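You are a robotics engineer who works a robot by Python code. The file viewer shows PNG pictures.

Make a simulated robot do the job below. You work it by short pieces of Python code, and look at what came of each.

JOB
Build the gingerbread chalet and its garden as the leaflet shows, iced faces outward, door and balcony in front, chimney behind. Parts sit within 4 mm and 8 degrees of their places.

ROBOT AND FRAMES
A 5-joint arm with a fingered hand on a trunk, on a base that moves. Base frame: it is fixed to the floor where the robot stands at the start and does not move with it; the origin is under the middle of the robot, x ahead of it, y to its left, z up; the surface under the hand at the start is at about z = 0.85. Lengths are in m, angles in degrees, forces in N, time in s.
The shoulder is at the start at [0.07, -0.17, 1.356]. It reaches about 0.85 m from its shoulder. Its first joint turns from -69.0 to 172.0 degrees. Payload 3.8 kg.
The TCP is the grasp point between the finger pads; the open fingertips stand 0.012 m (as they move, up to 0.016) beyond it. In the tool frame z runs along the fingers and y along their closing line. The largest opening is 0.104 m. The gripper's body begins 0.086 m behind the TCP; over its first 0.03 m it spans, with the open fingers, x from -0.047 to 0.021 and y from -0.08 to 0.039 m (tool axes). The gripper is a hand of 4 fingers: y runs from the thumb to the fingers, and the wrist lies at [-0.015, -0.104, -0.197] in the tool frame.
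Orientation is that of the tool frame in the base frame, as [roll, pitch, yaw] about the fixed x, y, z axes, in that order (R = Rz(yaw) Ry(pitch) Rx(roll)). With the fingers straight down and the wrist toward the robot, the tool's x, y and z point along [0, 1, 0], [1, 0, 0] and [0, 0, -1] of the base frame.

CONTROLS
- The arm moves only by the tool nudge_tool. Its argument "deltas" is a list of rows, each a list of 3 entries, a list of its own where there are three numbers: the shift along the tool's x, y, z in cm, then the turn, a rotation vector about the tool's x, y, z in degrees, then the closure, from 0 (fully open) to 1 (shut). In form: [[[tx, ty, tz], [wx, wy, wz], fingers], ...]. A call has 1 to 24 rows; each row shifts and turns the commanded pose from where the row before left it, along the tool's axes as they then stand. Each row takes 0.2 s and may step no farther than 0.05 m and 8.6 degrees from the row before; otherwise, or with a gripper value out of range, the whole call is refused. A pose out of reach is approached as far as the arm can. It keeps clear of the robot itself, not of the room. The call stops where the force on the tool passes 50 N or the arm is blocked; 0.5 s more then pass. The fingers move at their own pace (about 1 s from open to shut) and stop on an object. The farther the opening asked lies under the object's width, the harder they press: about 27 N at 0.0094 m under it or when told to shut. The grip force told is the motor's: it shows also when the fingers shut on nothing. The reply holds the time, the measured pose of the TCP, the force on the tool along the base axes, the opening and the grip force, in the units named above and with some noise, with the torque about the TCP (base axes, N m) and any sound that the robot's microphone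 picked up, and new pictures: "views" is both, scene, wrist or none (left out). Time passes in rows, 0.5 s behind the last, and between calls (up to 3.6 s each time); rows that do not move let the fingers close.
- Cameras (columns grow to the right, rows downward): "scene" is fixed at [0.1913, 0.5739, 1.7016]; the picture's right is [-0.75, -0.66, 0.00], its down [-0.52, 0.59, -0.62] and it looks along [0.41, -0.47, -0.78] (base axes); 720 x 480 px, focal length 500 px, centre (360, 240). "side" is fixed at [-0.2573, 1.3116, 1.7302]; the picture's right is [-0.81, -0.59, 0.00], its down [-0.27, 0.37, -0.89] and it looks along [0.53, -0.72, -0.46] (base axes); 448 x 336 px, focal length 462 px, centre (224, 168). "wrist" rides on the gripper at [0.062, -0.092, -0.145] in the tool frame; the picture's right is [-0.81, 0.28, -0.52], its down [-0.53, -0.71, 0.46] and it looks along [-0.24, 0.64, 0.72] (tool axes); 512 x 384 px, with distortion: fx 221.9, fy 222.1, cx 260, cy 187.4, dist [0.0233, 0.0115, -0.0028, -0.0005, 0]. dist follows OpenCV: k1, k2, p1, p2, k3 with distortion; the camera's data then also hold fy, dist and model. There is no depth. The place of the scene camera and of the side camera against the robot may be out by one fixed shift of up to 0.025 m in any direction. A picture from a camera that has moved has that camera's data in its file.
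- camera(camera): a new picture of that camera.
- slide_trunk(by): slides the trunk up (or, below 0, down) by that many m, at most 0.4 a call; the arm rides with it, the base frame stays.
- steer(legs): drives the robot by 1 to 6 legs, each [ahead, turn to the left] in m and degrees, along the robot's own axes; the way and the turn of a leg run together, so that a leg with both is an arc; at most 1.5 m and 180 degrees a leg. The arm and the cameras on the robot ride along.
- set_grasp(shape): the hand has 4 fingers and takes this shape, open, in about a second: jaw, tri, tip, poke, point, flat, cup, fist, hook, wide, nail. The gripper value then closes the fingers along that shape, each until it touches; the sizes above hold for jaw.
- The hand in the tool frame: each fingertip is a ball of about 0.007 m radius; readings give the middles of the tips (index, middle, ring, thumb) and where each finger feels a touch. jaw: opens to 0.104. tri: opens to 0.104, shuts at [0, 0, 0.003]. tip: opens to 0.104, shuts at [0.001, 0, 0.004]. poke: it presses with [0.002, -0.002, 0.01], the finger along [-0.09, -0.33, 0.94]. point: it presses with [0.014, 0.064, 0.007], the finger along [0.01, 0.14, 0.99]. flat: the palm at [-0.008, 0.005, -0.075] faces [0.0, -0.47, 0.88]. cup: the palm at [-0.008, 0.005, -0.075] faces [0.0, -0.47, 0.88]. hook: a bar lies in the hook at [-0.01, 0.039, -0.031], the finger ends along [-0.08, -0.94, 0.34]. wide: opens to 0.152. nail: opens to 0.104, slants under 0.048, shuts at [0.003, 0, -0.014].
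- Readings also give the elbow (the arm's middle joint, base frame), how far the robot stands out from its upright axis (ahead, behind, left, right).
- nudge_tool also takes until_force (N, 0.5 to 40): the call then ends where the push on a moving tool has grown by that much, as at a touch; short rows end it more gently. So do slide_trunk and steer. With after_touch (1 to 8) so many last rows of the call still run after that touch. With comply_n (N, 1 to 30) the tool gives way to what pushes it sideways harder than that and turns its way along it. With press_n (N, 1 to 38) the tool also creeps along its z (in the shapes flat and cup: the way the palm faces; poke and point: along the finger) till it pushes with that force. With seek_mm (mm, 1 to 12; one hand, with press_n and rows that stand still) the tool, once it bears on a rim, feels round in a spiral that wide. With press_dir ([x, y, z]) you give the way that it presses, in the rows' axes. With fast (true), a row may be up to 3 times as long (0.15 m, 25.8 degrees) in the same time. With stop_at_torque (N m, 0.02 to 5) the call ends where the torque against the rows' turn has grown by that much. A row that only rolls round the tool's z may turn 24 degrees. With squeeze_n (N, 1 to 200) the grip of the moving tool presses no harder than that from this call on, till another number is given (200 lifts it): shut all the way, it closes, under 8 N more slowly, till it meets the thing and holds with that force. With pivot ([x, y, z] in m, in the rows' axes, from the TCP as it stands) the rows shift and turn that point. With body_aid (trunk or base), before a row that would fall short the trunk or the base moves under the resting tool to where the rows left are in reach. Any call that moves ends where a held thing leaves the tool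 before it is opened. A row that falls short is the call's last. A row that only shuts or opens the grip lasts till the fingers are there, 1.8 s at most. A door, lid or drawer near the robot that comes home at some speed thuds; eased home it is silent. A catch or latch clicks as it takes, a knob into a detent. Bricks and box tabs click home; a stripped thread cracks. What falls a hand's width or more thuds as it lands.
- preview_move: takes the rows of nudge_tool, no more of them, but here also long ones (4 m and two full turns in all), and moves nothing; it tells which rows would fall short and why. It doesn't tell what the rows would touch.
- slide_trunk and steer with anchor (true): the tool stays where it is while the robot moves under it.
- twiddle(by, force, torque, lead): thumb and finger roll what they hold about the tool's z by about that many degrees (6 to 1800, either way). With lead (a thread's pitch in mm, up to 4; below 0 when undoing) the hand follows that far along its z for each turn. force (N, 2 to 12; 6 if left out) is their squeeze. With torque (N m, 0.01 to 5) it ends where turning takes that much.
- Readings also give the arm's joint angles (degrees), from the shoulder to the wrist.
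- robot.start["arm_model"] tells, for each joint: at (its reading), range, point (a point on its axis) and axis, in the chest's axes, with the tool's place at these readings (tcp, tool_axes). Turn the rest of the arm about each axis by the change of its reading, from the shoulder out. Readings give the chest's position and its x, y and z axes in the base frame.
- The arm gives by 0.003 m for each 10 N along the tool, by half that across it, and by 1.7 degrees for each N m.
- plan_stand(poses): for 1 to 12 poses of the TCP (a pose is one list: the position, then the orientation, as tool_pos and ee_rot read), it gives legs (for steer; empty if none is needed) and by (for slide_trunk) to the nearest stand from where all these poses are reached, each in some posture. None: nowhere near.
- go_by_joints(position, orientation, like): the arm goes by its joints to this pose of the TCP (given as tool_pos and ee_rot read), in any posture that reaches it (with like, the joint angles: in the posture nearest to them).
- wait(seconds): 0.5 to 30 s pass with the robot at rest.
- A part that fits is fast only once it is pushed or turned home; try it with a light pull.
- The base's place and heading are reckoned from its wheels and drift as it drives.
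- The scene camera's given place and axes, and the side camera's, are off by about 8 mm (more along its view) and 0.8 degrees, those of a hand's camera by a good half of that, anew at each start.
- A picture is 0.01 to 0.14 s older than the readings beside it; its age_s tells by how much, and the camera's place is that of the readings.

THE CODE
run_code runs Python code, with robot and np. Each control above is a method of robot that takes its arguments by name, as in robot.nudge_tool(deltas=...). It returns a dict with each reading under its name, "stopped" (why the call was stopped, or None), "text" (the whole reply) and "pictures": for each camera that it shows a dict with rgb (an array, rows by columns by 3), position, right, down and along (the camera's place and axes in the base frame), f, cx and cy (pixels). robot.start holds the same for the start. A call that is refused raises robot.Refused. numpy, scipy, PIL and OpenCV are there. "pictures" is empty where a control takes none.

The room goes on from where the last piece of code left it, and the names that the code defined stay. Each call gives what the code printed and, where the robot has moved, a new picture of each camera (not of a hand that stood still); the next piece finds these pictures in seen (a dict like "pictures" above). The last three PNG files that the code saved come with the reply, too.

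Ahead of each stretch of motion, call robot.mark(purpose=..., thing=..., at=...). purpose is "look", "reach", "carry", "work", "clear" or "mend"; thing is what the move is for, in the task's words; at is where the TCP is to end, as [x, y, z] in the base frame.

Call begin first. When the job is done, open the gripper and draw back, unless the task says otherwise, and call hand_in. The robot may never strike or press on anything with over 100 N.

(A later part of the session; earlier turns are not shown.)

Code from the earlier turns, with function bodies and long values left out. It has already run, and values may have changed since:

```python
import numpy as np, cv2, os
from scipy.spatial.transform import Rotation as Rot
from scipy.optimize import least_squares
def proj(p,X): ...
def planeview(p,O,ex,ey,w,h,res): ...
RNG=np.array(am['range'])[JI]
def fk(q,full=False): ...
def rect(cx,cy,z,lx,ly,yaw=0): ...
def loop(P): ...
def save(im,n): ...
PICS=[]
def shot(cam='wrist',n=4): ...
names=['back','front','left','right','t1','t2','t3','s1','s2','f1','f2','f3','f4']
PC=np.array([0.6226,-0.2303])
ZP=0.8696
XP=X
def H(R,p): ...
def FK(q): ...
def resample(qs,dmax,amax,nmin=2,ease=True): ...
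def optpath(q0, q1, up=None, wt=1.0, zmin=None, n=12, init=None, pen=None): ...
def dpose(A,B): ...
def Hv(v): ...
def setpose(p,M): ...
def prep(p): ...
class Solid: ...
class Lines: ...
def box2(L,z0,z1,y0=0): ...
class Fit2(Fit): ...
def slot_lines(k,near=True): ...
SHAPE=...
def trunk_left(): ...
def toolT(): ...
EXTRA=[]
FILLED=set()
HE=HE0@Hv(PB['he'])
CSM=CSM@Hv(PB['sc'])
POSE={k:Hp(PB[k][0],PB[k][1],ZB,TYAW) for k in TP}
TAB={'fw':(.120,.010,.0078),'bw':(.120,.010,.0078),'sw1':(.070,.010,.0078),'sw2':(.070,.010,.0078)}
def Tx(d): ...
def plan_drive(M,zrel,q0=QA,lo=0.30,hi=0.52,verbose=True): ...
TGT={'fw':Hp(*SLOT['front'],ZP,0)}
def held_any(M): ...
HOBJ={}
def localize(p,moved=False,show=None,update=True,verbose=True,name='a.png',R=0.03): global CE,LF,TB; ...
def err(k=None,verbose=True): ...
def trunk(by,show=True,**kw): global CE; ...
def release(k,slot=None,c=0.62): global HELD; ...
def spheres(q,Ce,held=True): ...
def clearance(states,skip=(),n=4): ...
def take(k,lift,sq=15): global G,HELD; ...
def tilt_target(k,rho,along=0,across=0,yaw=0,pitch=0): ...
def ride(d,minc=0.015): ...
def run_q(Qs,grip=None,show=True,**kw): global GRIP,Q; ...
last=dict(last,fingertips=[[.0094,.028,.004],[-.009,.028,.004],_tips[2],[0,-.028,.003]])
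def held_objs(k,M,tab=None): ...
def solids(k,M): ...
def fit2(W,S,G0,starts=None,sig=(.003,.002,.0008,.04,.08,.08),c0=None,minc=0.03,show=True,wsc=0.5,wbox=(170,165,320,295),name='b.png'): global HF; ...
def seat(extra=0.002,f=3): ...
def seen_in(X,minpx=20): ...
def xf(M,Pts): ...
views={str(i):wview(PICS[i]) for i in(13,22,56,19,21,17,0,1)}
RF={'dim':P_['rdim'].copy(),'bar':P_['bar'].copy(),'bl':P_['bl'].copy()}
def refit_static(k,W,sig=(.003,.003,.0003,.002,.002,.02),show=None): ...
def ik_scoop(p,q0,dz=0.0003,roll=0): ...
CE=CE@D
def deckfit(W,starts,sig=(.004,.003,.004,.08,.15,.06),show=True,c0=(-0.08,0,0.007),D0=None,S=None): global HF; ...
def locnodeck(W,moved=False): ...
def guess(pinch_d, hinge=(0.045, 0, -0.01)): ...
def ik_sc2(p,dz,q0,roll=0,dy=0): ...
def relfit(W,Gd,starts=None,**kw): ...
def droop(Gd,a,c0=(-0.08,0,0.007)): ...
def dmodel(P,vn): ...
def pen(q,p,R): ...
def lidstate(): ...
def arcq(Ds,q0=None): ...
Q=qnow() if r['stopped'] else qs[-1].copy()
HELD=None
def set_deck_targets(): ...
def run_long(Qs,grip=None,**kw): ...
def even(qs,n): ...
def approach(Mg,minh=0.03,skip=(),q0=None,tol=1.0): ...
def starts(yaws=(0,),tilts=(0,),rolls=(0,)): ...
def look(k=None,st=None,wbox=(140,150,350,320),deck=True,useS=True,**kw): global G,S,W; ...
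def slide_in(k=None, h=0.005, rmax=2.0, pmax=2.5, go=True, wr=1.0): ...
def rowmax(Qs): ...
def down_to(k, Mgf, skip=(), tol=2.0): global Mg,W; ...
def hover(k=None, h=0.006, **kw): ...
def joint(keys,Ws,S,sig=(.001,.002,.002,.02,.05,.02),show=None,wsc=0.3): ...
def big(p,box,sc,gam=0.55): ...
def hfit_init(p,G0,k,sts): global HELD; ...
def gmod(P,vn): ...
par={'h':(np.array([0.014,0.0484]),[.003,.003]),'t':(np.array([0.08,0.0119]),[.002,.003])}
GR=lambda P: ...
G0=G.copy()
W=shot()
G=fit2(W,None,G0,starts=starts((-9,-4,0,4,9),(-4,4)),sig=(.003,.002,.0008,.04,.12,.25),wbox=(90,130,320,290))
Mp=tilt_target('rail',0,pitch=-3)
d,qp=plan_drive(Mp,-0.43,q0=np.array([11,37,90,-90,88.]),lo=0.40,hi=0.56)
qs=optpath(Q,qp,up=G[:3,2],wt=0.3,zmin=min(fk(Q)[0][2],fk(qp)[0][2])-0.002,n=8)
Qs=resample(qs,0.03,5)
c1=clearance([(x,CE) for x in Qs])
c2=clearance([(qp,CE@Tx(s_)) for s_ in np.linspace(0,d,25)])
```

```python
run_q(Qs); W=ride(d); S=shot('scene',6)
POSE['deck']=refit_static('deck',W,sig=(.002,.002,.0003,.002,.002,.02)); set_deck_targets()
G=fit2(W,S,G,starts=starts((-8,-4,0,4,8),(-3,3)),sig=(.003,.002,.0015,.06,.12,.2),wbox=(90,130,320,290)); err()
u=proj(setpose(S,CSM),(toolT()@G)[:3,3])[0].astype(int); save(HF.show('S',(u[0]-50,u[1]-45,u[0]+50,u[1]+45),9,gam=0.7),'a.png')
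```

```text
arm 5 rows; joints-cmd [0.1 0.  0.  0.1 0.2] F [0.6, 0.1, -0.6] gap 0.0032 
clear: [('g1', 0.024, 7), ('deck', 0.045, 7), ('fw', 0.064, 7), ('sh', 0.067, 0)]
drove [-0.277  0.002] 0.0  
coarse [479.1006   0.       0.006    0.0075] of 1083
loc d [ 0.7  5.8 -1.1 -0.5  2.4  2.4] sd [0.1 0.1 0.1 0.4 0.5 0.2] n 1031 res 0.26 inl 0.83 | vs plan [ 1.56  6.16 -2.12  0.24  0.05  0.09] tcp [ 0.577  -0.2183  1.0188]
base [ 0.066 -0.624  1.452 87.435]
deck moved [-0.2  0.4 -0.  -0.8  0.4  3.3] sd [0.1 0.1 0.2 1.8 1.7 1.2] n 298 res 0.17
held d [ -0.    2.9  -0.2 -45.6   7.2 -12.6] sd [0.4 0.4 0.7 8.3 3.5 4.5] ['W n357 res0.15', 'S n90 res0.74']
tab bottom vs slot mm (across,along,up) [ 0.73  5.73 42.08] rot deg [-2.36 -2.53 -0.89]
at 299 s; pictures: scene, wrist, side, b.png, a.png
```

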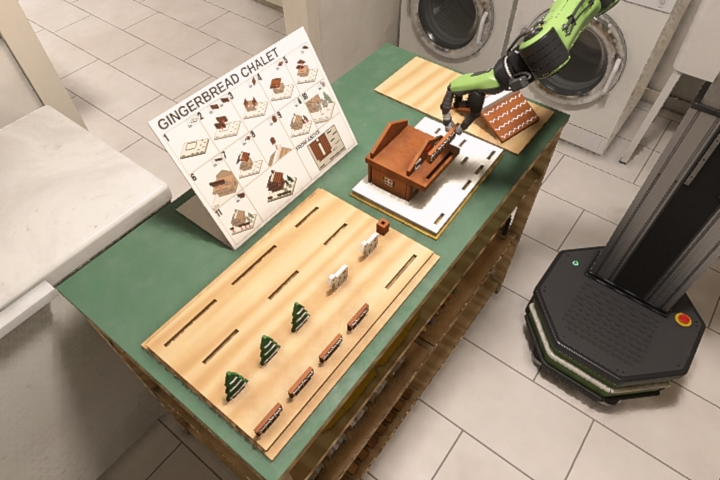

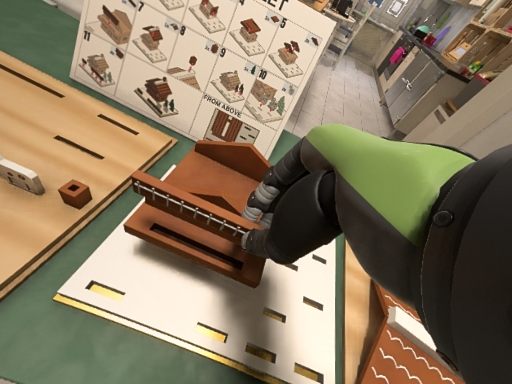

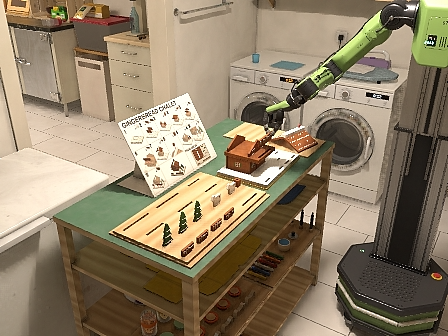

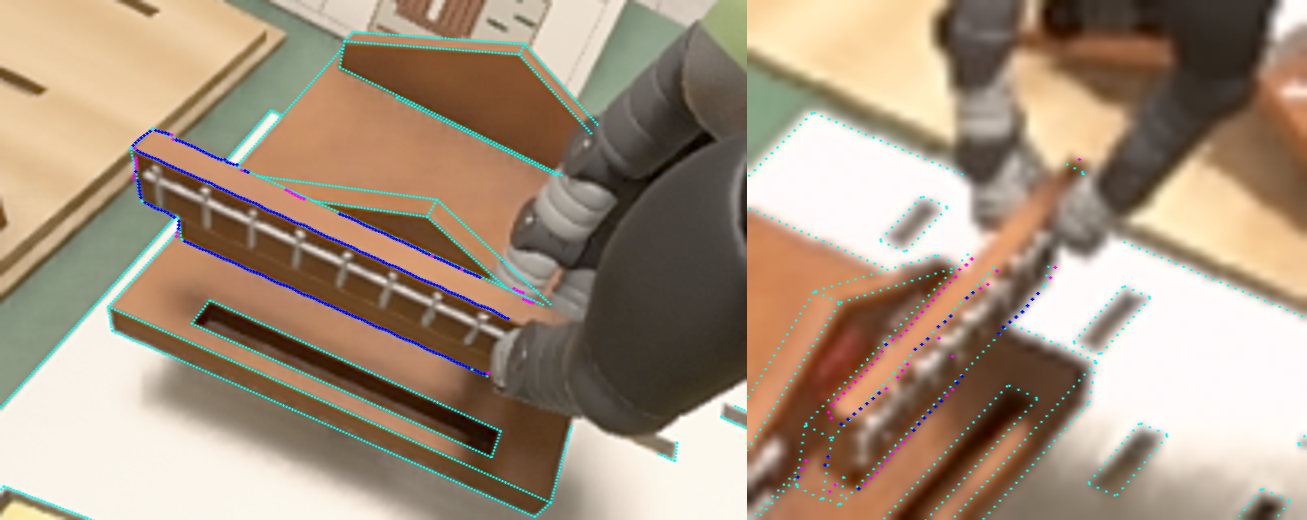

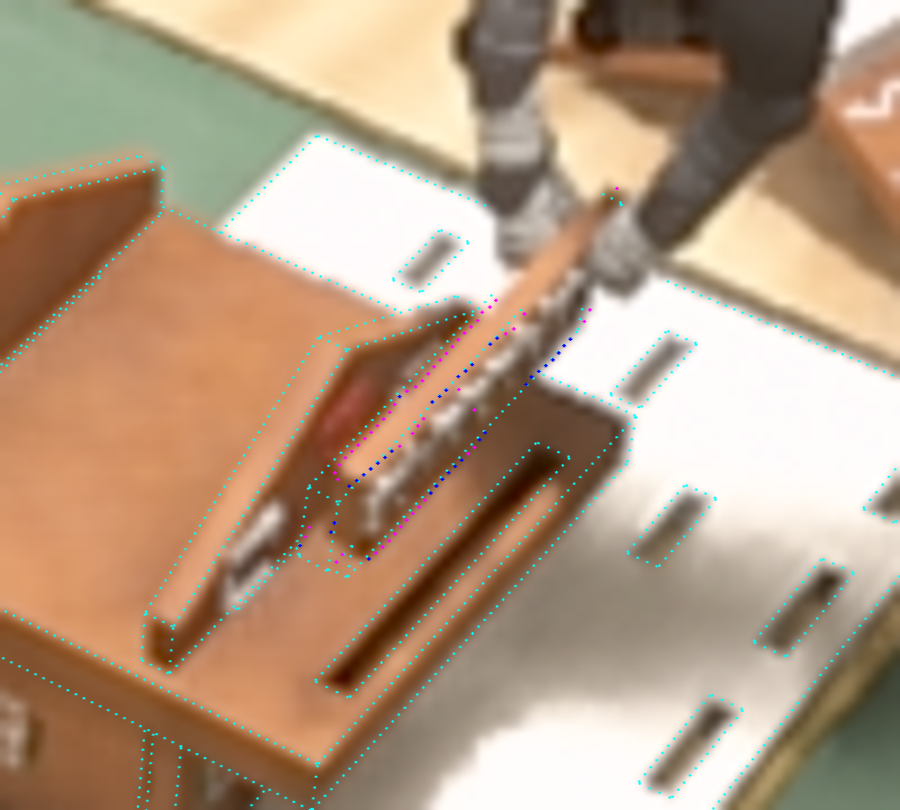

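```python
def smask(S):
    cs=setpose(S,CSM); prep(S); m=np.zeros(S['rgb'].shape[:2],np.uint8)
    for sp in spheres(Q,CE,False):
        u=proj(cs,sp[:3])[0]; cv2.circle(m,(int(u[0]),int(u[1])),int(sp[3]*500/np.linalg.norm(sp[:3]-cs['position']))+1,1,-1)
    S['_mask']=m>0; return cs
cs=smask(S); cw=setpose(W,W['MT']@HE); MT=W['MT']; Cc=H(np.eye(3),np.linalg.inv(G0)[:3,3]); Ci=np.linalg.inv(Cc)
oc=[s_ for k in ('deck','g1','g2') for s_ in solids(k,POSE[k])]+[Lines(loop(rect(*PC,ZP,.22,.32))+[s_ for k in names if k not in FILLED for s_ in slot_lines(k)])]
for s_ in oc: s_.use=False
def rmod(P,vn):
    old=SHAPE['rail']; SHAPE['rail']=[box2(P['h'][2],0,P['h'][0])]
    try: return held_objs('rail',MT@G0@Cc@Hv(P['g'])@Ci,tab=(0.1,P['h'][1],0.0078))+oc
    finally: SHAPE['rail']=old
res=[]
for st in starts((-2,0,2),(0,),(-1.5,0,1.5)):
    F_=Fit2({'g':(np.zeros(6),(.002,.001,.001,.03,.1,.1)),'h':(np.array([0.0215,0.0105,0.1204]),[.002,.002,.0005])},rmod,{'W':(W,lambda P:cw,0.2),'S':(S,lambda P:cs,0.25)}); F_.P['g']=np.array(st,float)
    for g in (4,2.5,1.2): F_.run((g,),step=1.5,minc=0.07,crease=False,sep=0)
    F_.run((1.0,1.0),step=1.0,minc=0.04); sc=[np.sum(np.exp(-(F_.vres(F_.P,v)/.35)**2)) for v in 'WS']; res.append((sc[0]+3*sc[1],F_)); print(np.round(sc),(F_.P['g']*1000).round(1),(F_.P['h']*1000).round(1))
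F_=max(res,key=lambda a:a[0])[1]; print((F_.sd['g']*1000).round(1),(F_.sd['h']*1000).round(1))
save(np.hstack([F_.show('W',(110,150,280,270),6,gam=0.7),F_.show('S',(u[0]-35,u[1]-30,u[0]+35,u[1]+30),12,gam=0.7)]),'a.png')
```

```text
[80. 23.] [ 1.5 -0.3  1.5  9.7 56.  -8. ] [ 13.6  16.1 120.8]
[54. 18.] [ -3.7  -0.2   0.2  15.1 -72.9 -45.8] [ 22.3  11.2 120.4]
[56. 28.] [ -3.3   2.   -0.5  10.1 -50.  -69.9] [ 19.3  11.1 120.6]
[248.  58.] [ -1.   -0.8   0.5 -25.5  45.4   6.6] [ 20.1   9.8 120.8]
[142.  25.] [ 2.7 -0.6  2.1 19.9 28.3 17.1] [ 11.9  20.4 121.5]
[50. 26.] [ -3.6  -0.4   0.4  33.4 -66.  -34.1] [ 19.9  16.4 120.7]
[248.  58.] [ -1.   -0.8   0.5 -25.5  45.4   6.6] [ 20.1   9.8 120.8]
[248.  58.] [ -1.   -0.8   0.5 -25.5  45.4   6.6] [ 20.1   9.8 120.8]
[248.  59.] [ -1.   -0.9   0.4 -23.7  44.7   7.3] [ 20.2   9.7 120.7]
[ 0.2  0.2  0.4  5.3 10.5  3. ] [0.4 0.3 0.4]
at 299 s; pictures: a.png
```

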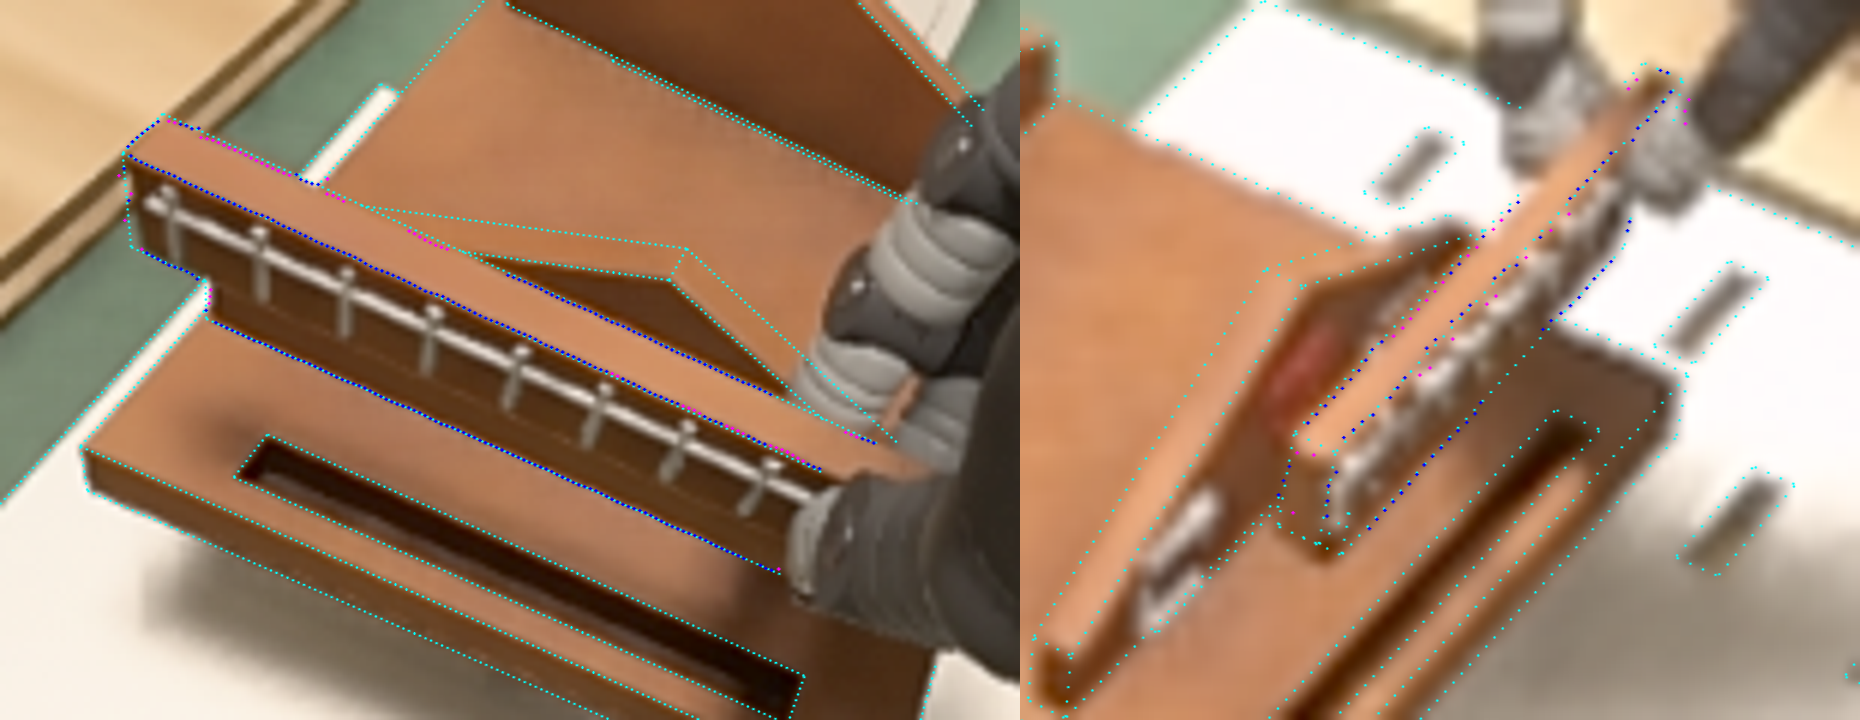

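```python
G=G0@Cc@Hv(F_.P['g'])@Ci; SHAPE['rail']=[box2(0.1206,0,0.0202)]; TAB['rail']=(0.1,0.0099,0.0078); err()
def slide_in(k=None,h=0.005,roll=0,pitch=0,rmax=2.0,pmax=2.5,go=True,wr=1.0,wp=0.6,wh=0.5,off=(0,0),yaw=0):
    k=k or HELD; Ti=np.linalg.inv(TGT[k]); tb=np.array([0,0,-TAB[k][1]])
    def st(q): D=Ti@CE@FK(q)@G; return xf(D,tb),np.degrees(Rot.from_matrix(D[:3,:3]).as_rotvec())
    def f(q):
        p,r=st(q); return np.r_[(p[:2]-off)*1e4,(p[2]-h)*1e3*wh,(r[0]-roll)*wr,(r[1]-pitch)*wp,(r[2]-yaw)*8]
    r=least_squares(f,Q,bounds=(RNG[:,0]+.5,RNG[:,1]-.5)); p,rr=st(r.x); print('slide_in ->',(p*1000).round(1),rr.round(2),r.x.round(1))
    ok=abs(rr[0]-roll)<rmax and abs(rr[1]-pitch)<pmax and p[2]-abs(np.radians(rr[0]))*TAB[k][0]/2>0.002
    if go:
        assert ok; run_q(resample([Q,r.x],0.012,2.5))
    return r.x
for h in (0.01,0.03,0.05): slide_in(h=h,roll=1.2,pitch=-3,go=False)
q=slide_in(h=0.03,roll=1.2,pitch=-3,go=False,wh=0.001)
```

```text
tab bottom vs slot mm (across,along,up) [-2.4   3.61 47.48] rot deg [ 1.55 -1.65  1.32]
slide_in -> [ 0.  -0.  10.4] [1.2  0.9  0.01] [ -4.2  39.9  96.  -81.8  99.3]
slide_in -> [ 0.  -0.  30.3] [ 1.21 -0.45  0.  ] [ -4.4  41.4  99.5 -85.1  99.6]
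slide_in -> [ 0.  -0.  50.1] [ 1.21 -1.82  0.  ] [ -4.4  42.8 102.8 -88.4  99.8]
slide_in -> [ 0. -0. 67.] [ 1.2 -3.   0. ] [ -4.3  43.9 105.3 -91.2  99.7]
at 299 s; pictures: none, as the robot has not moved
```

```python
slide_in(h=0.06,roll=1.2,pitch=-2.5); tb,_=err(); trunk(-(tb[2]-0.0065))
def look2(wbox=(110,150,280,270),sts=None,sig=(.0015,.001,.001,.02,.04,.05),wsc=0.25,sbox=35,show=True,ssig=0.0005):
    global G,W,S,F_
    W=shot(); localize(W); S=shot('scene',6); cs=smask(S); cw=setpose(W,W['MT']@HE); MT=W['MT']; G1=G.copy(); Cc=H(np.eye(3),np.linalg.inv(G1)[:3,3]); Ci=np.linalg.inv(Cc)
    oc=[s_ for k in POSE if k!=HELD and np.linalg.norm(POSE[k][:2,3]-MT[:2,3])<0.25 for s_ in solids(k,POSE[k])]+[Lines(loop(rect(*PC,ZP,.22,.32))+[s_ for k in names if k not in FILLED for s_ in slot_lines(k)])]
    for s_ in oc: s_.use=False
    res=[]
    for st in (sts or starts((-2,0,2),(-2,2))+[np.zeros(6)]):
        F=Fit2({'g':(np.zeros(6),sig),'s':(np.zeros(3),[ssig]*3)},lambda P,vn:held_any(MT@G1@Cc@Hv(P['g'])@Ci)+oc,{'W':(W,lambda P:cw,0.2),'S':(S,lambda P:setpose(S,H(np.eye(3),P['s'])@CSM),wsc)}); F.P['g']=np.array(st,float)
        try:
            for g in (3.5,2,1.2): F.run((g,),step=1.5,minc=0.07,crease=False,sep=0)
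            F.run((1.0,1.0),step=1.0,minc=0.04)
        except Exception as e: continue
        sc=[np.sum(np.exp(-(F.vres(F.P,v)/.35)**2)) for v in 'WS']; res.append((sc[0]+2*sc[1]-0.5*np.sum((F.P['g']/sig)**2),F,sc))
    _,F_,sc=max(res,key=lambda a:a[0]); G=G1@Cc@Hv(F_.P['g'])@Ci; print('held d',(F_.P['g']*1000).round(1),'sd',(F_.sd['g']*1000).round(1),'score',np.round(sc))
    if show:
        u=proj(cs,(MT@G@np.array([0,0,0.01,1]))[:3])[0].astype(int); a=F_.show('W',wbox,720/(wbox[3]-wbox[1]),gam=0.7); b=F_.show('S',(u[0]-sbox,u[1]-sbox+5,u[0]+sbox,u[1]+sbox-5),720/(2*sbox-10),gam=0.7); h=min(len(a),len(b)); save(np.hstack([a[:h],b[:h]])[:,:1990],'b.png')
    return err()
look2()
```

```text
slide_in -> [-0.  0. 60.] [ 1.2  -2.51 -0.  ] [ -4.4  43.4 104.3 -90.1  99.7]
arm 4 rows; joints-cmd [-0.1  0.1  0.   0.5  0.1] F [0.2, 0.3, -0.7] gap 0.0038 
tab bottom vs slot mm (across,along,up) [-0.  0. 60.] rot deg [ 1.2  -2.51 -0.  ]
trunk -0.0535 F [0.7, -0.2, -0.1] M [-0.01, 0.01, -0.02] gap 0.0038 up left 0.088  
loc d [-0.1 -1.  -1.2 -2.5  2.9 -0.2] sd [0.1 0.1 0.  0.4 0.5 0.2] n 1066 res 0.24 inl 0.88 | vs plan [ 0.07 -1.36  1.06  0.2  -0.07  0.14] tcp [ 0.578  -0.2231  0.9791]
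held d [  0.5   0.3  -0.1 -16.7  -3.4  -4. ] sd [0.3 0.2 0.5 4.1 3.5 2.5] score [230.  55.]
tab bottom vs slot mm (across,along,up) [ 0.86 -1.39  6.93] rot deg [ 0.45 -2.77 -0.11]
at 301 s; pictures: scene, wrist, side, b.png
```

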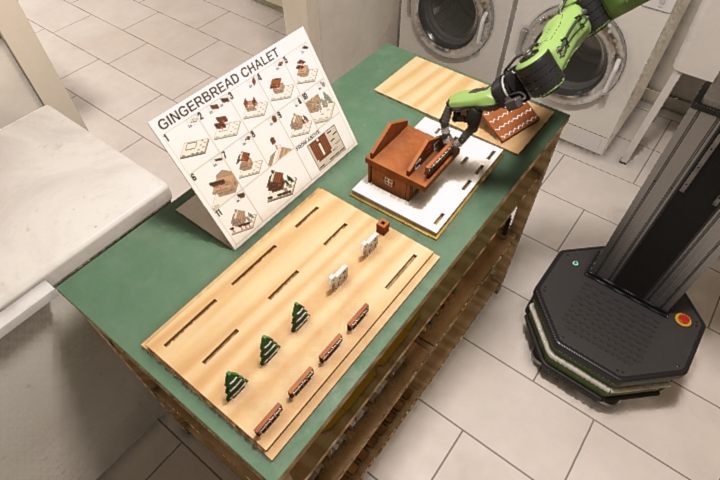

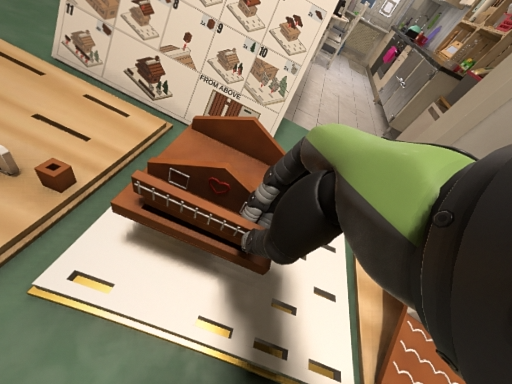

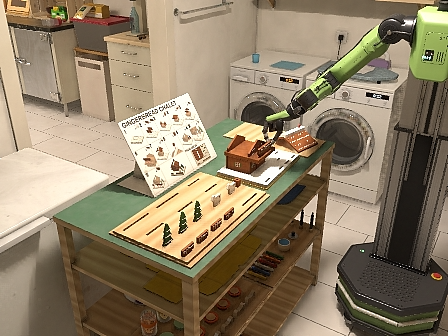

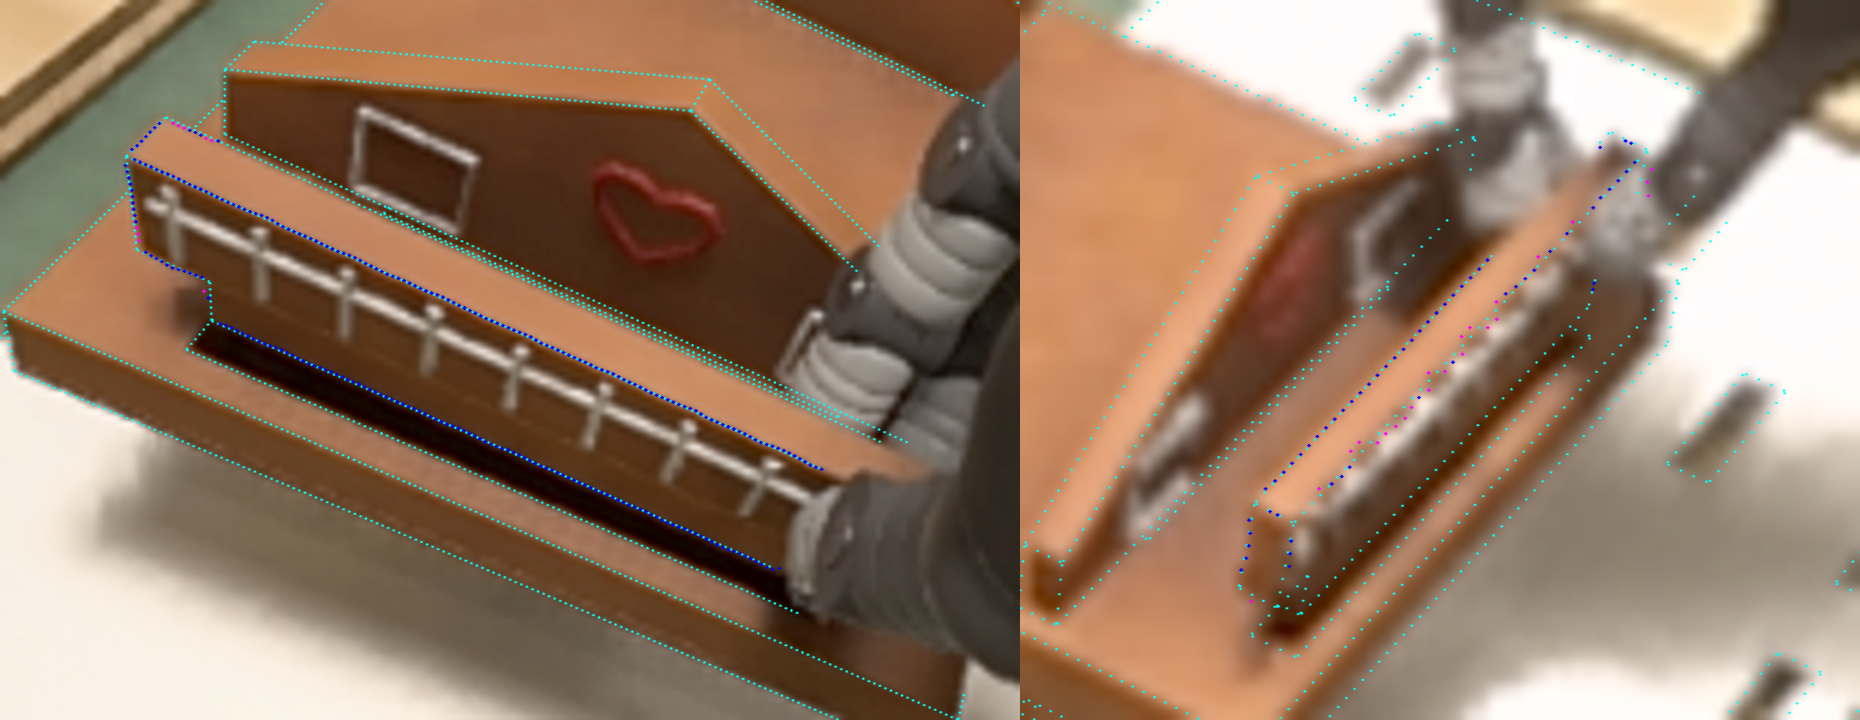

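```python
POSE['deck']=refit_static('deck',W,sig=(.001,.001,.0002,.001,.001,.01)); set_deck_targets(); err()
slide_in(h=0.0045,roll=1.0,pitch=-2.5); W=seat(0.002,2.5); print(last.get('touch')); look2()
```

```text
deck moved [-0.   0.  -0.2 -0.4 -0.2 -0.3] sd [0.1 0.1 0.1 1.  0.9 1.1] n 272 res 0.21
tab bottom vs slot mm (across,along,up) [ 0.88 -1.43  7.15] rot deg [ 0.45 -2.77 -0.1 ]
slide_in -> [ 0.  -0.   4.5] [ 1.   -2.47  0.  ] [ -4.5  43.2 103.9 -88.7 100.1]
arm 3 rows; joints-cmd [ 0.  -0.   0.  -0.3 -0.1] F [0.0, -0.9, 0.1] gap 0.0038 
trunk -0.0164 F [0.5, -0.1, 0.1] M [-0.01, 0.04, -0.01] gap 0.0043 up left 0.101 STOP after -0.0137: the force on the tool changed by as much as was asked; the c 
loc d [ 0.5  0.5 -0.5 -2.2  3.9  0.5] sd [0.  0.1 0.  0.4 0.5 0.2] n 1072 res 0.22 inl 0.91 | vs plan [ 0.84 -0.11  0.87 -0.17  0.17 -0.12] tcp [ 0.5782 -0.2221  0.9633]
tab bottom vs slot mm (across,along,up) [ 0.85 -0.18 -8.46] rot deg [ 0.82 -2.31 -0.12]
[[0.008, 0.0025, 0.0042], [-0.0093, 0.0012, 0.0025], None, [-0.0006, -0.0064, 0.003]]
loc d [-0.  -0.  -0.5 -2.1  3.9  0. ] sd [0.  0.1 0.  0.4 0.5 0.2] n 1072 res 0.22 inl 0.90 | vs plan [-0.01 -0.01  0.    0.   -0.    0.  ] tcp [ 0.5782 -0.2221  0.9633]
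held d [  0.2  -3.1  -0.4 -36.3  51.  -12.4] sd [ 0.3  0.2  0.5  4.8 12.   3.1] score [214.  51.]
tab bottom vs slot mm (across,along,up) [  0.13  -4.3  -10.4 ] rot deg [-1.24  0.62 -0.84]
at 303 s; pictures: scene, wrist, side, b.png
```

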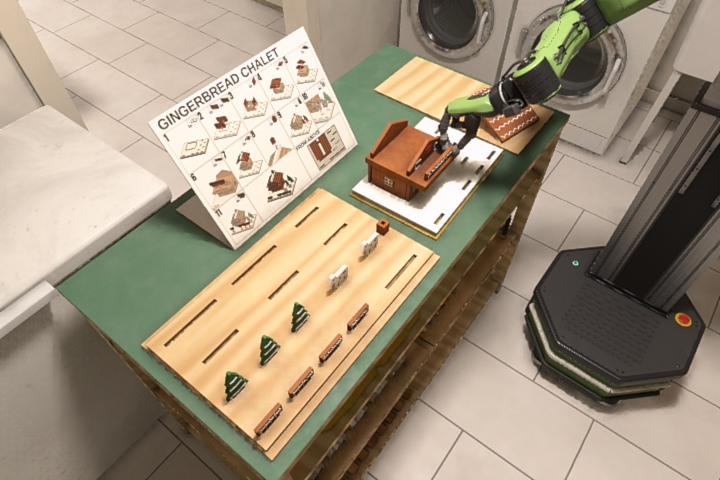

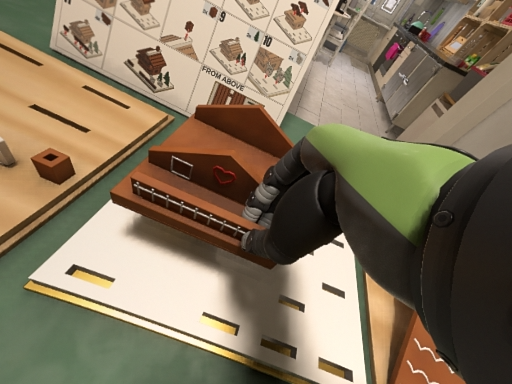

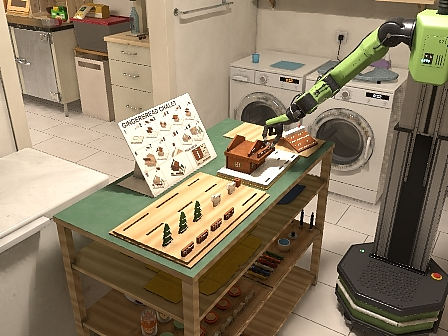

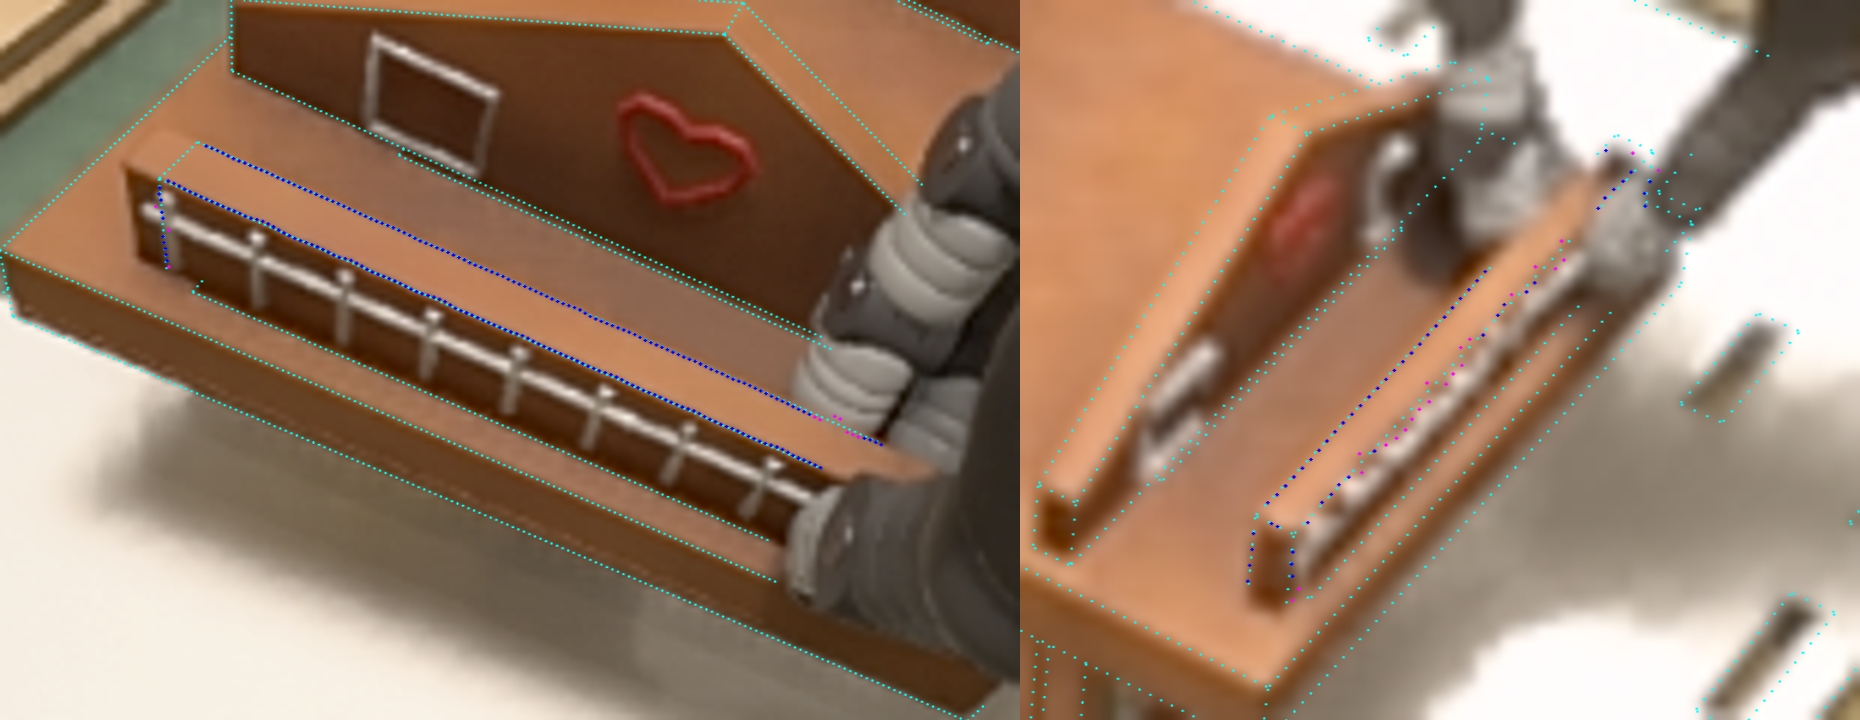

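```python
release('rail',c=0.88); print(last['fingertips']); trunk(0.095)
W=shot(); localize(W); S=shot('scene',6); o=joint(['deck','g1','g2','rail'],[W],S,show=((350,100,480,200),8))
a,b,c_=XP['leafTL'],XP['leafTR'],XP['leafBL']; ex=(b-a)/np.linalg.norm(b-a); ey=c_-a; ey-=ex*(ey@ex); ey/=np.linalg.norm(ey); print(np.linalg.norm(b-a),(c_-a)@ey)
O=a+ex*0.26+ey*0.21; X=np.array([O,O+ex*0.15,O+ey*0.09,O+ex*.15+ey*.09]); cand=[t for t in seen_in(X) if t[1]==1]; cand.sort(key=lambda t:t[2]); print(cand[:12])
```

```text
grip 0.88 gap 0.0095 Fg 0.1 F [0.25, -0.08, 0.36] M [0.01, 0.04, 0.01] touch None  
[[0.0095, 0.0109, 0.0043], [-0.0087, 0.0098, 0.0044], [-0.0247, -0.0038, -0.0649], [-0.0005, -0.0156, 0.0031]]
trunk 0.0950 F [0.0, -0.5, 0.4] M [-0.01, 0.0, -0.03] gap 0.0119 up left 0.006  
loc d [-0.6 -0.6 -0.3 -0.7 -0.9  0.4] sd [0.1 0.1 0.1 0.4 0.5 0.3] n 1090 res 0.23 inl 0.89 | vs plan [-0.84 -0.72 -0.01  0.02 -0.27 -0.01] tcp [ 0.5774 -0.2228  1.0582]
deck vs target [-1.29  0.78  0.83  0.11 -0.07 -0.95] sd [0.1 0.1 0.2 2.9 2.9 1.3]
g1 vs target [0.   0.   1.76 0.21 0.09 0.2 ] sd [0.3 0.1 0.3 4.3 6.4 2.6]
g2 vs target [-0.05 -0.2   1.99 -0.38 -0.39  0.23] sd [0.3 0.2 0.3 5.5 8.6 3.7]
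rail vs target [-0.7  -0.19  0.23  1.07  2.99  0.65] sd [ 0.3  0.1  0.4  7.6 18.9  3.6]
0.41143798748502214 0.30002208563621796
[(22, np.float64(1.0), np.float64(0.28)), (126, np.float64(1.0), np.float64(0.29)), (127, np.float64(1.0), np.float64(0.29)), (124, np.float64(1.0), np.float64(0.3)), (13, np.float64(1.0), np.float64(0.31)), (56, np.float64(1.0), np.float64(0.31)), (122, np.float64(1.0), np.float64(0.32)), (129, np.float64(1.0), np.float64(0.33)), (99, np.float64(1.0), np.float64(0.35)), (83, np.float64(1.0), np.float64(0.36)), (102, np.float64(1.0), np.float64(0.36)), (113, np.float64(1.0), np.float64(0.37))]
at 306 s; pictures: scene, wrist, side, a.png
```

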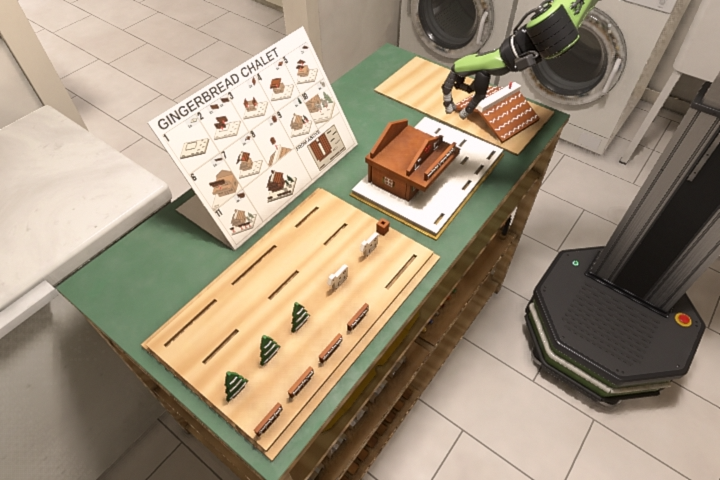

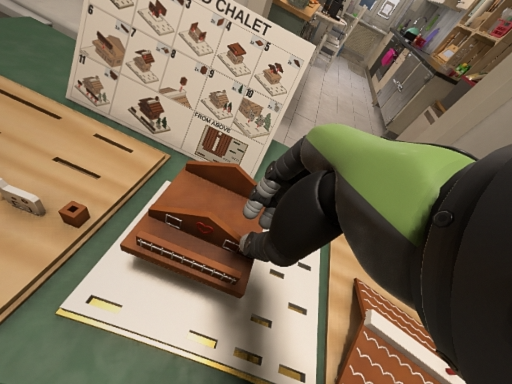

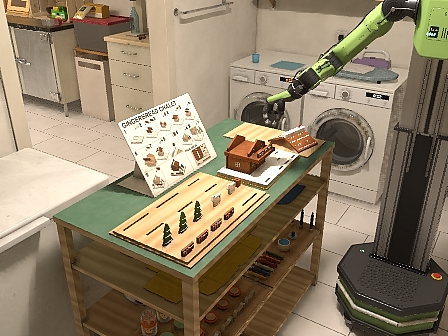

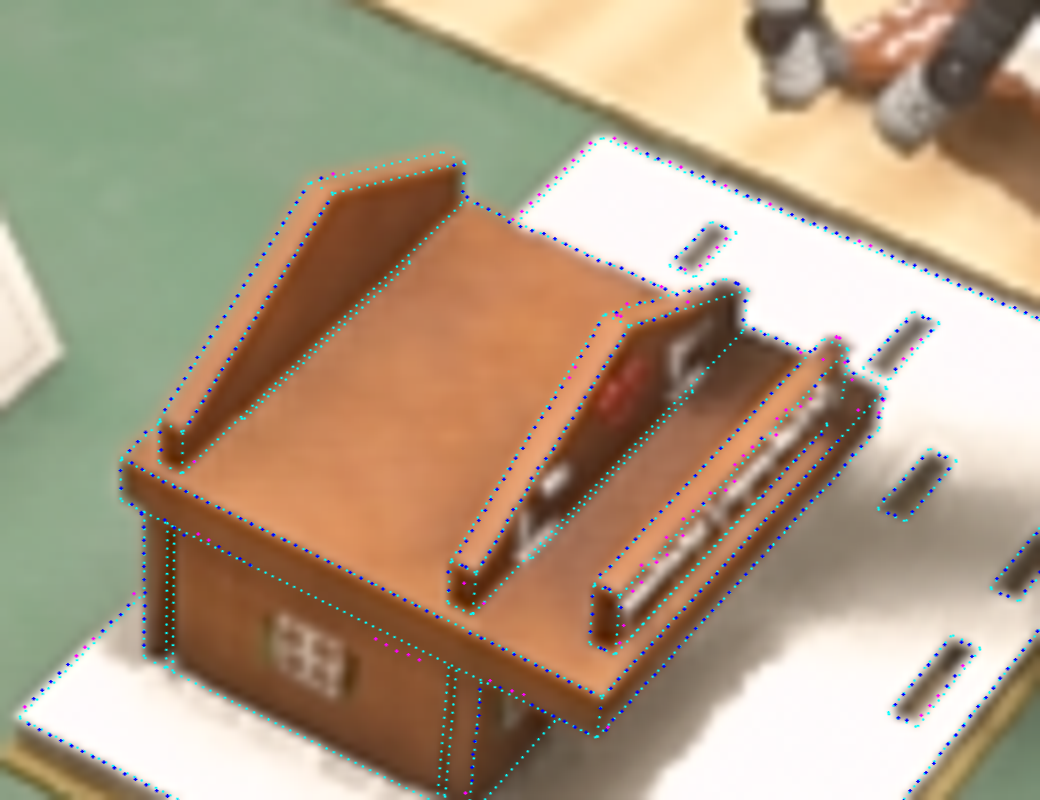

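```python
def leafview(O,w,h,res,ids):
    ims=[]
    for i in ids:
        p=PICS[i]; ims.append(planeview(setpose(p,p['MT']@HE),O,ex,ey,w,h,res).astype(np.float32))
    ref=cv2.GaussianBlur(cv2.cvtColor(ims[0],cv2.COLOR_RGB2GRAY),(0,0),3); out=[ims[0]]
    for im in ims[1:]:
        g=cv2.GaussianBlur(cv2.cvtColor(im,cv2.COLOR_RGB2GRAY),(0,0),3); Wm=np.eye(2,3,dtype=np.float32)
        try:
            sh,_=cv2.phaseCorrelate(ref,g,cv2.createHanningWindow(ref.shape[::-1],cv2.CV_32F)); Wm[:,2]=sh
            cc,Wm=cv2.findTransformECC(ref,g,Wm,cv2.MOTION_AFFINE,(3,100,1e-6),None,5)
            if cc>0.9: w_=cv2.warpAffine(im,Wm,ref.shape[::-1],flags=cv2.INTER_CUBIC+cv2.WARP_INVERSE_MAP,borderMode=cv2.BORDER_REPLICATE); out.append(w_*(ims[0].mean((0,1))/w_.mean((0,1))))
        except cv2.error: pass
    print(len(out),'of',len(ims)); m=np.mean(out,0); m=m+1.0*(m-cv2.GaussianBlur(m,(0,0),0.0012/res)); return np.clip(m*230/np.percentile(m,95),0,255).astype(np.uint8)
LV=leafview(a+ex*0.275+ey*0.205,0.125,0.095,0.0001,[126,127,22,124,13,56,122,129]); save(LV,'a.png')
O=a+ex*0.075+ey*0.125; X=np.array([O,O+ex*0.19,O+ey*0.175,O+ex*.19+ey*.175]); cand=[t for t in seen_in(X) if t[1]==1]; cand.sort(key=lambda t:t[2]); print(cand[:10])
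save(leafview(O,0.19,0.175,0.00016,[t[0] for t in cand[:10]]),'b.png')
```

```text
5 of 8
[(144, np.float64(1.0), np.float64(0.46))]
1 of 1
at 306 s; pictures: a.png, b.png
```

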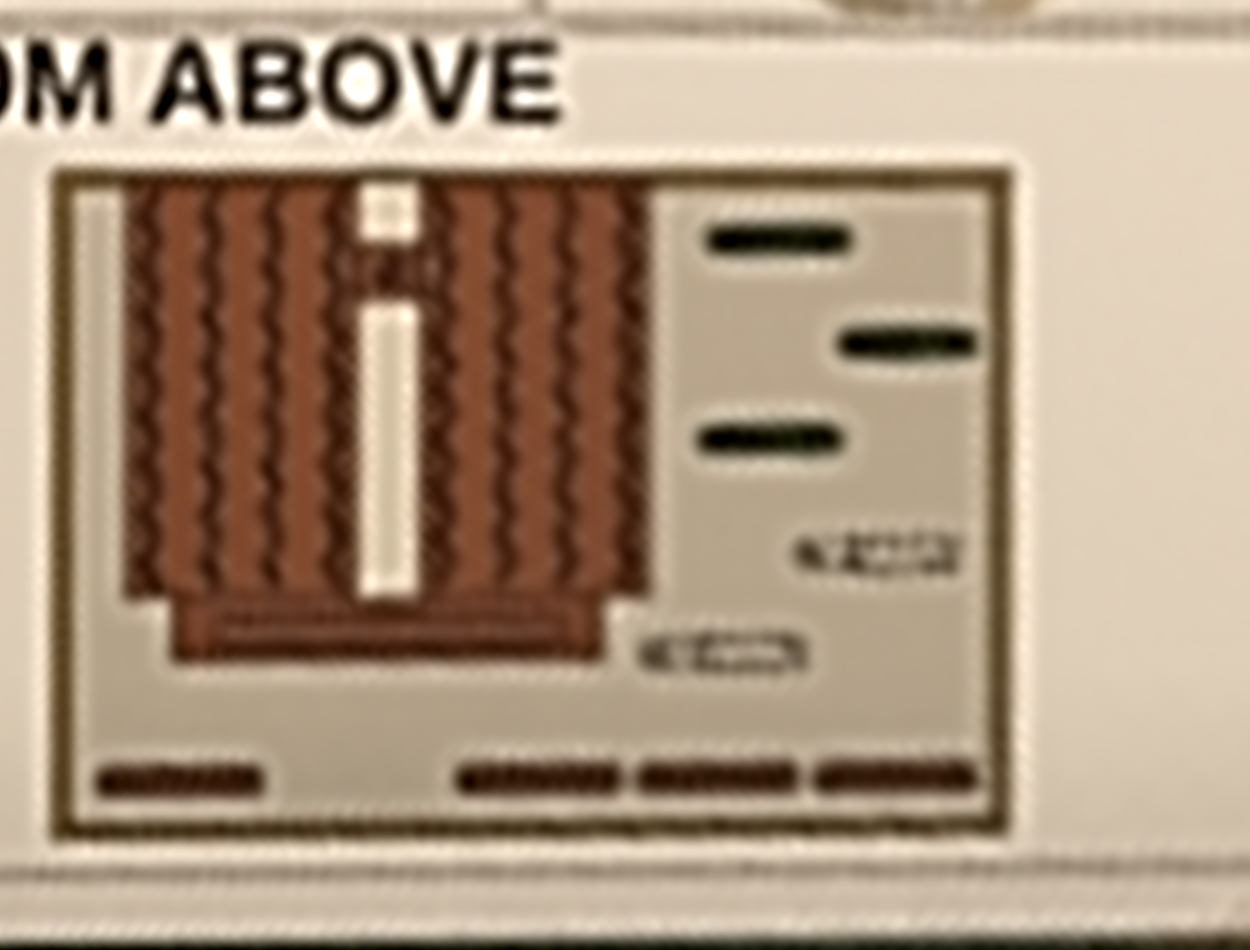

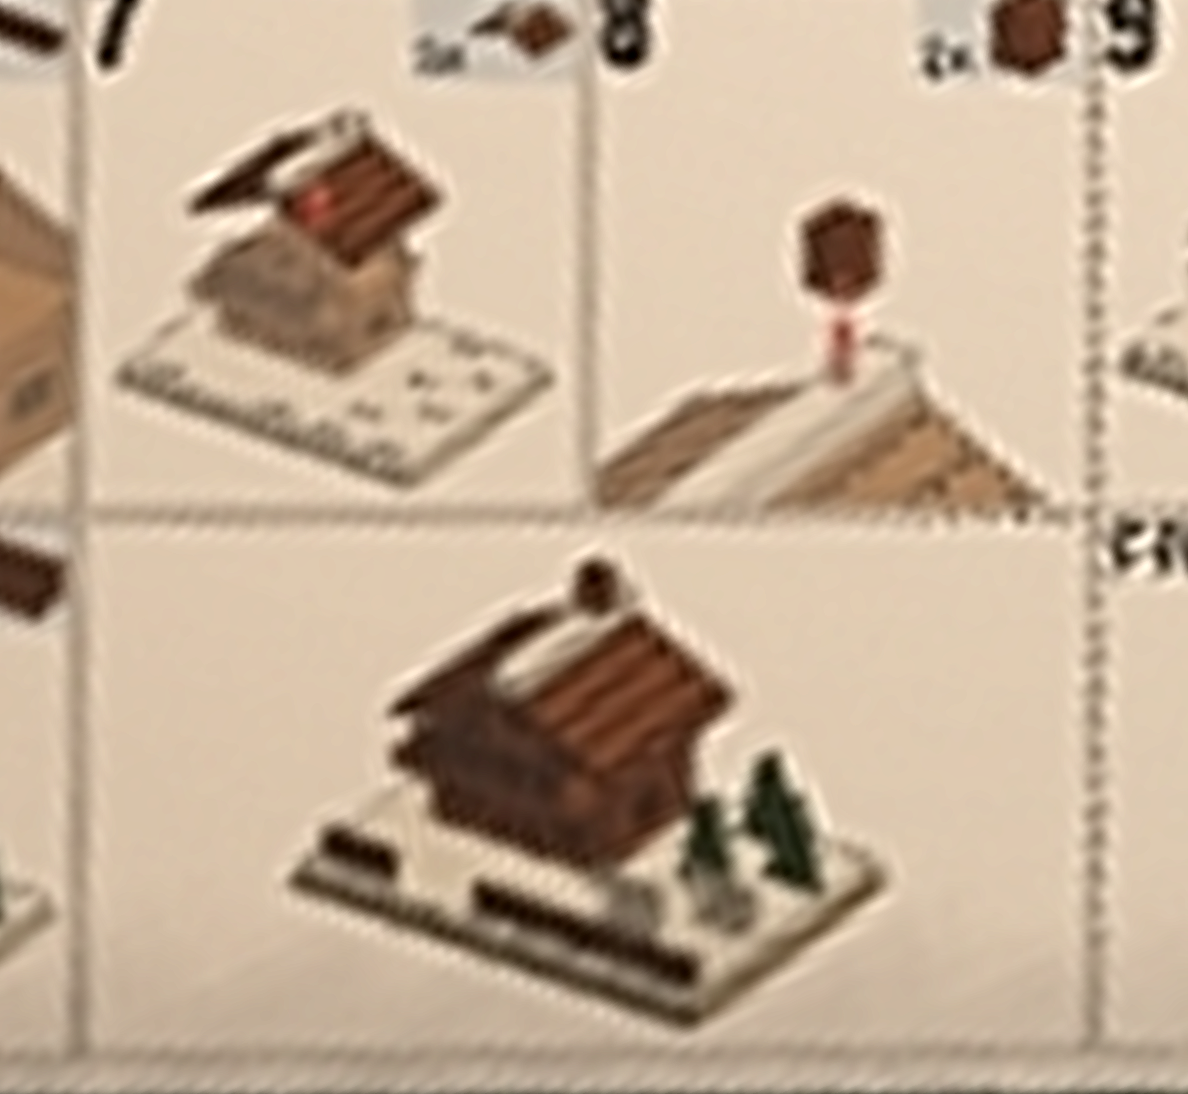

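```python
print(RF,POSE['roof'].round(4))
X=xf(POSE['roof'],[[.07,0,.058],[-.07,0,.058],[.07,.088,0],[-.07,.088,0],[.07,-.088,0],[-.07,-.088,0]]); cand=seen_in(X); cand.sort(key=lambda t:t[2]); print([(t[0],float(t[1]),float(t[2])) for t in cand if t[1]>0.45])
```

```text
{'dim': array([0.1452, 0.0877, 0.0524, 0.0037]), 'bar': array([0.0214, 0.006 ]), 'bl': array([0.1447])} [[-0.2648  0.9643  0.      0.5956]
 [-0.9643 -0.2648  0.     -0.5151]
 [ 0.      0.      1.      0.8626]
 [ 0.      0.      0.      1.    ]]
[(92, 0.67, 0.22), (91, 0.67, 0.23), (90, 0.67, 0.25), (70, 1.0, 0.27), (111, 0.5, 0.36), (109, 0.5, 0.37), (83, 1.0, 0.38), (116, 0.67, 0.38), (0, 0.5, 0.41), (93, 1.0, 0.42), (1, 0.67, 0.48)]
at 306 s; pictures: none, as the robot has not moved
```

```python
def roof_objs(M,D=None):
    D=RF if D is None else D
    L,hw,hz,t=D['dim']; bw,bz=D['bar']
    a=np.arctan2(hz,hw); n=np.array([np.sin(a),np.cos(a)])*t; o=[]
    for s_ in(1,-1):
        poly=[(s_*hw,0),(0,hz),(0,hz-t/np.cos(a)),(s_*(hw-n[0]),-n[1])]
        o.append(Solid(poly,-L/2,L/2,M,skip=(1,2,5,6,9,10),name='slab'))
    zc=hz-bw/2*np.tan(a); o.append(Solid(box2(bw,zc-0.002,hz+bz),-D['bl'][0]/2,D['bl'][0]/2,M,skip=(0,4,8,9),name='bar'))
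    return o
HOBJ['roof']=roof_objs
ids=[70,83,92,109,93,111,PICS.index(W)]; S=PICS[-1]; cs=smask(S)
par={'g':(np.zeros(6),[.002,.002,.003,.003,.003,.01]),'dim':(np.array([0.1452,0.0877,0.0524,0.006]),[.002,.003,.005,.003]),'bar':(np.array([0.0214,0.006]),[.002,.003]),'bl':(np.array([0.1447]),[.002])}
views={}
for i in ids:
    par['c%d'%i]=(np.zeros(6),[.0005,.0005,.0007,.001,.001,.001]); views[str(i)]=(PICS[i],(lambda i:lambda P:setpose(PICS[i],PICS[i]['MT']@Hv(P['c%d'%i])@HE))(i),0.2)
views['S']=(S,lambda P:cs,0.3)
F_=Fit2(par,lambda P,vn:roof_objs(POSE['roof']@Hv(P['g']),P)+EXTRA,views); F_.run((3,2,1.5,1.0),step=2.5,minc=0.05)
for k in ('g','dim','bar','bl'): print(k,(F_.P[k]*1000).round(1),(F_.sd[k]*1000).round(1))
print([round(np.median(np.abs(F_.vres(F_.P,v)))*1.48,2) for v in F_.views])
save(F_.show('70',(10,160,250,370),4.5,gam=0.8),'a.png'); save(np.hstack([F_.show('92',(0,10,180,260),3.6,gam=0.8),F_.show('109',(330,260,470,384),900/124,gam=0.8)[:900]]),'b.png'); save(F_.show('S',(440,70,550,150),10,gam=0.8),'c.png')
```

```text
Traceback (most recent call last):
  File "code155", line 11, in <module>
    ids=[70,83,92,109,93,111,PICS.index(W)]; S=PICS[-1]; cs=smask(S)
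                             ~~~~~~~~~~^^^
ValueError: The truth value of an array with more than one element is ambiguous. Use a.any() or a.all()
at 306 s; pictures: none, as the robot has not moved
```

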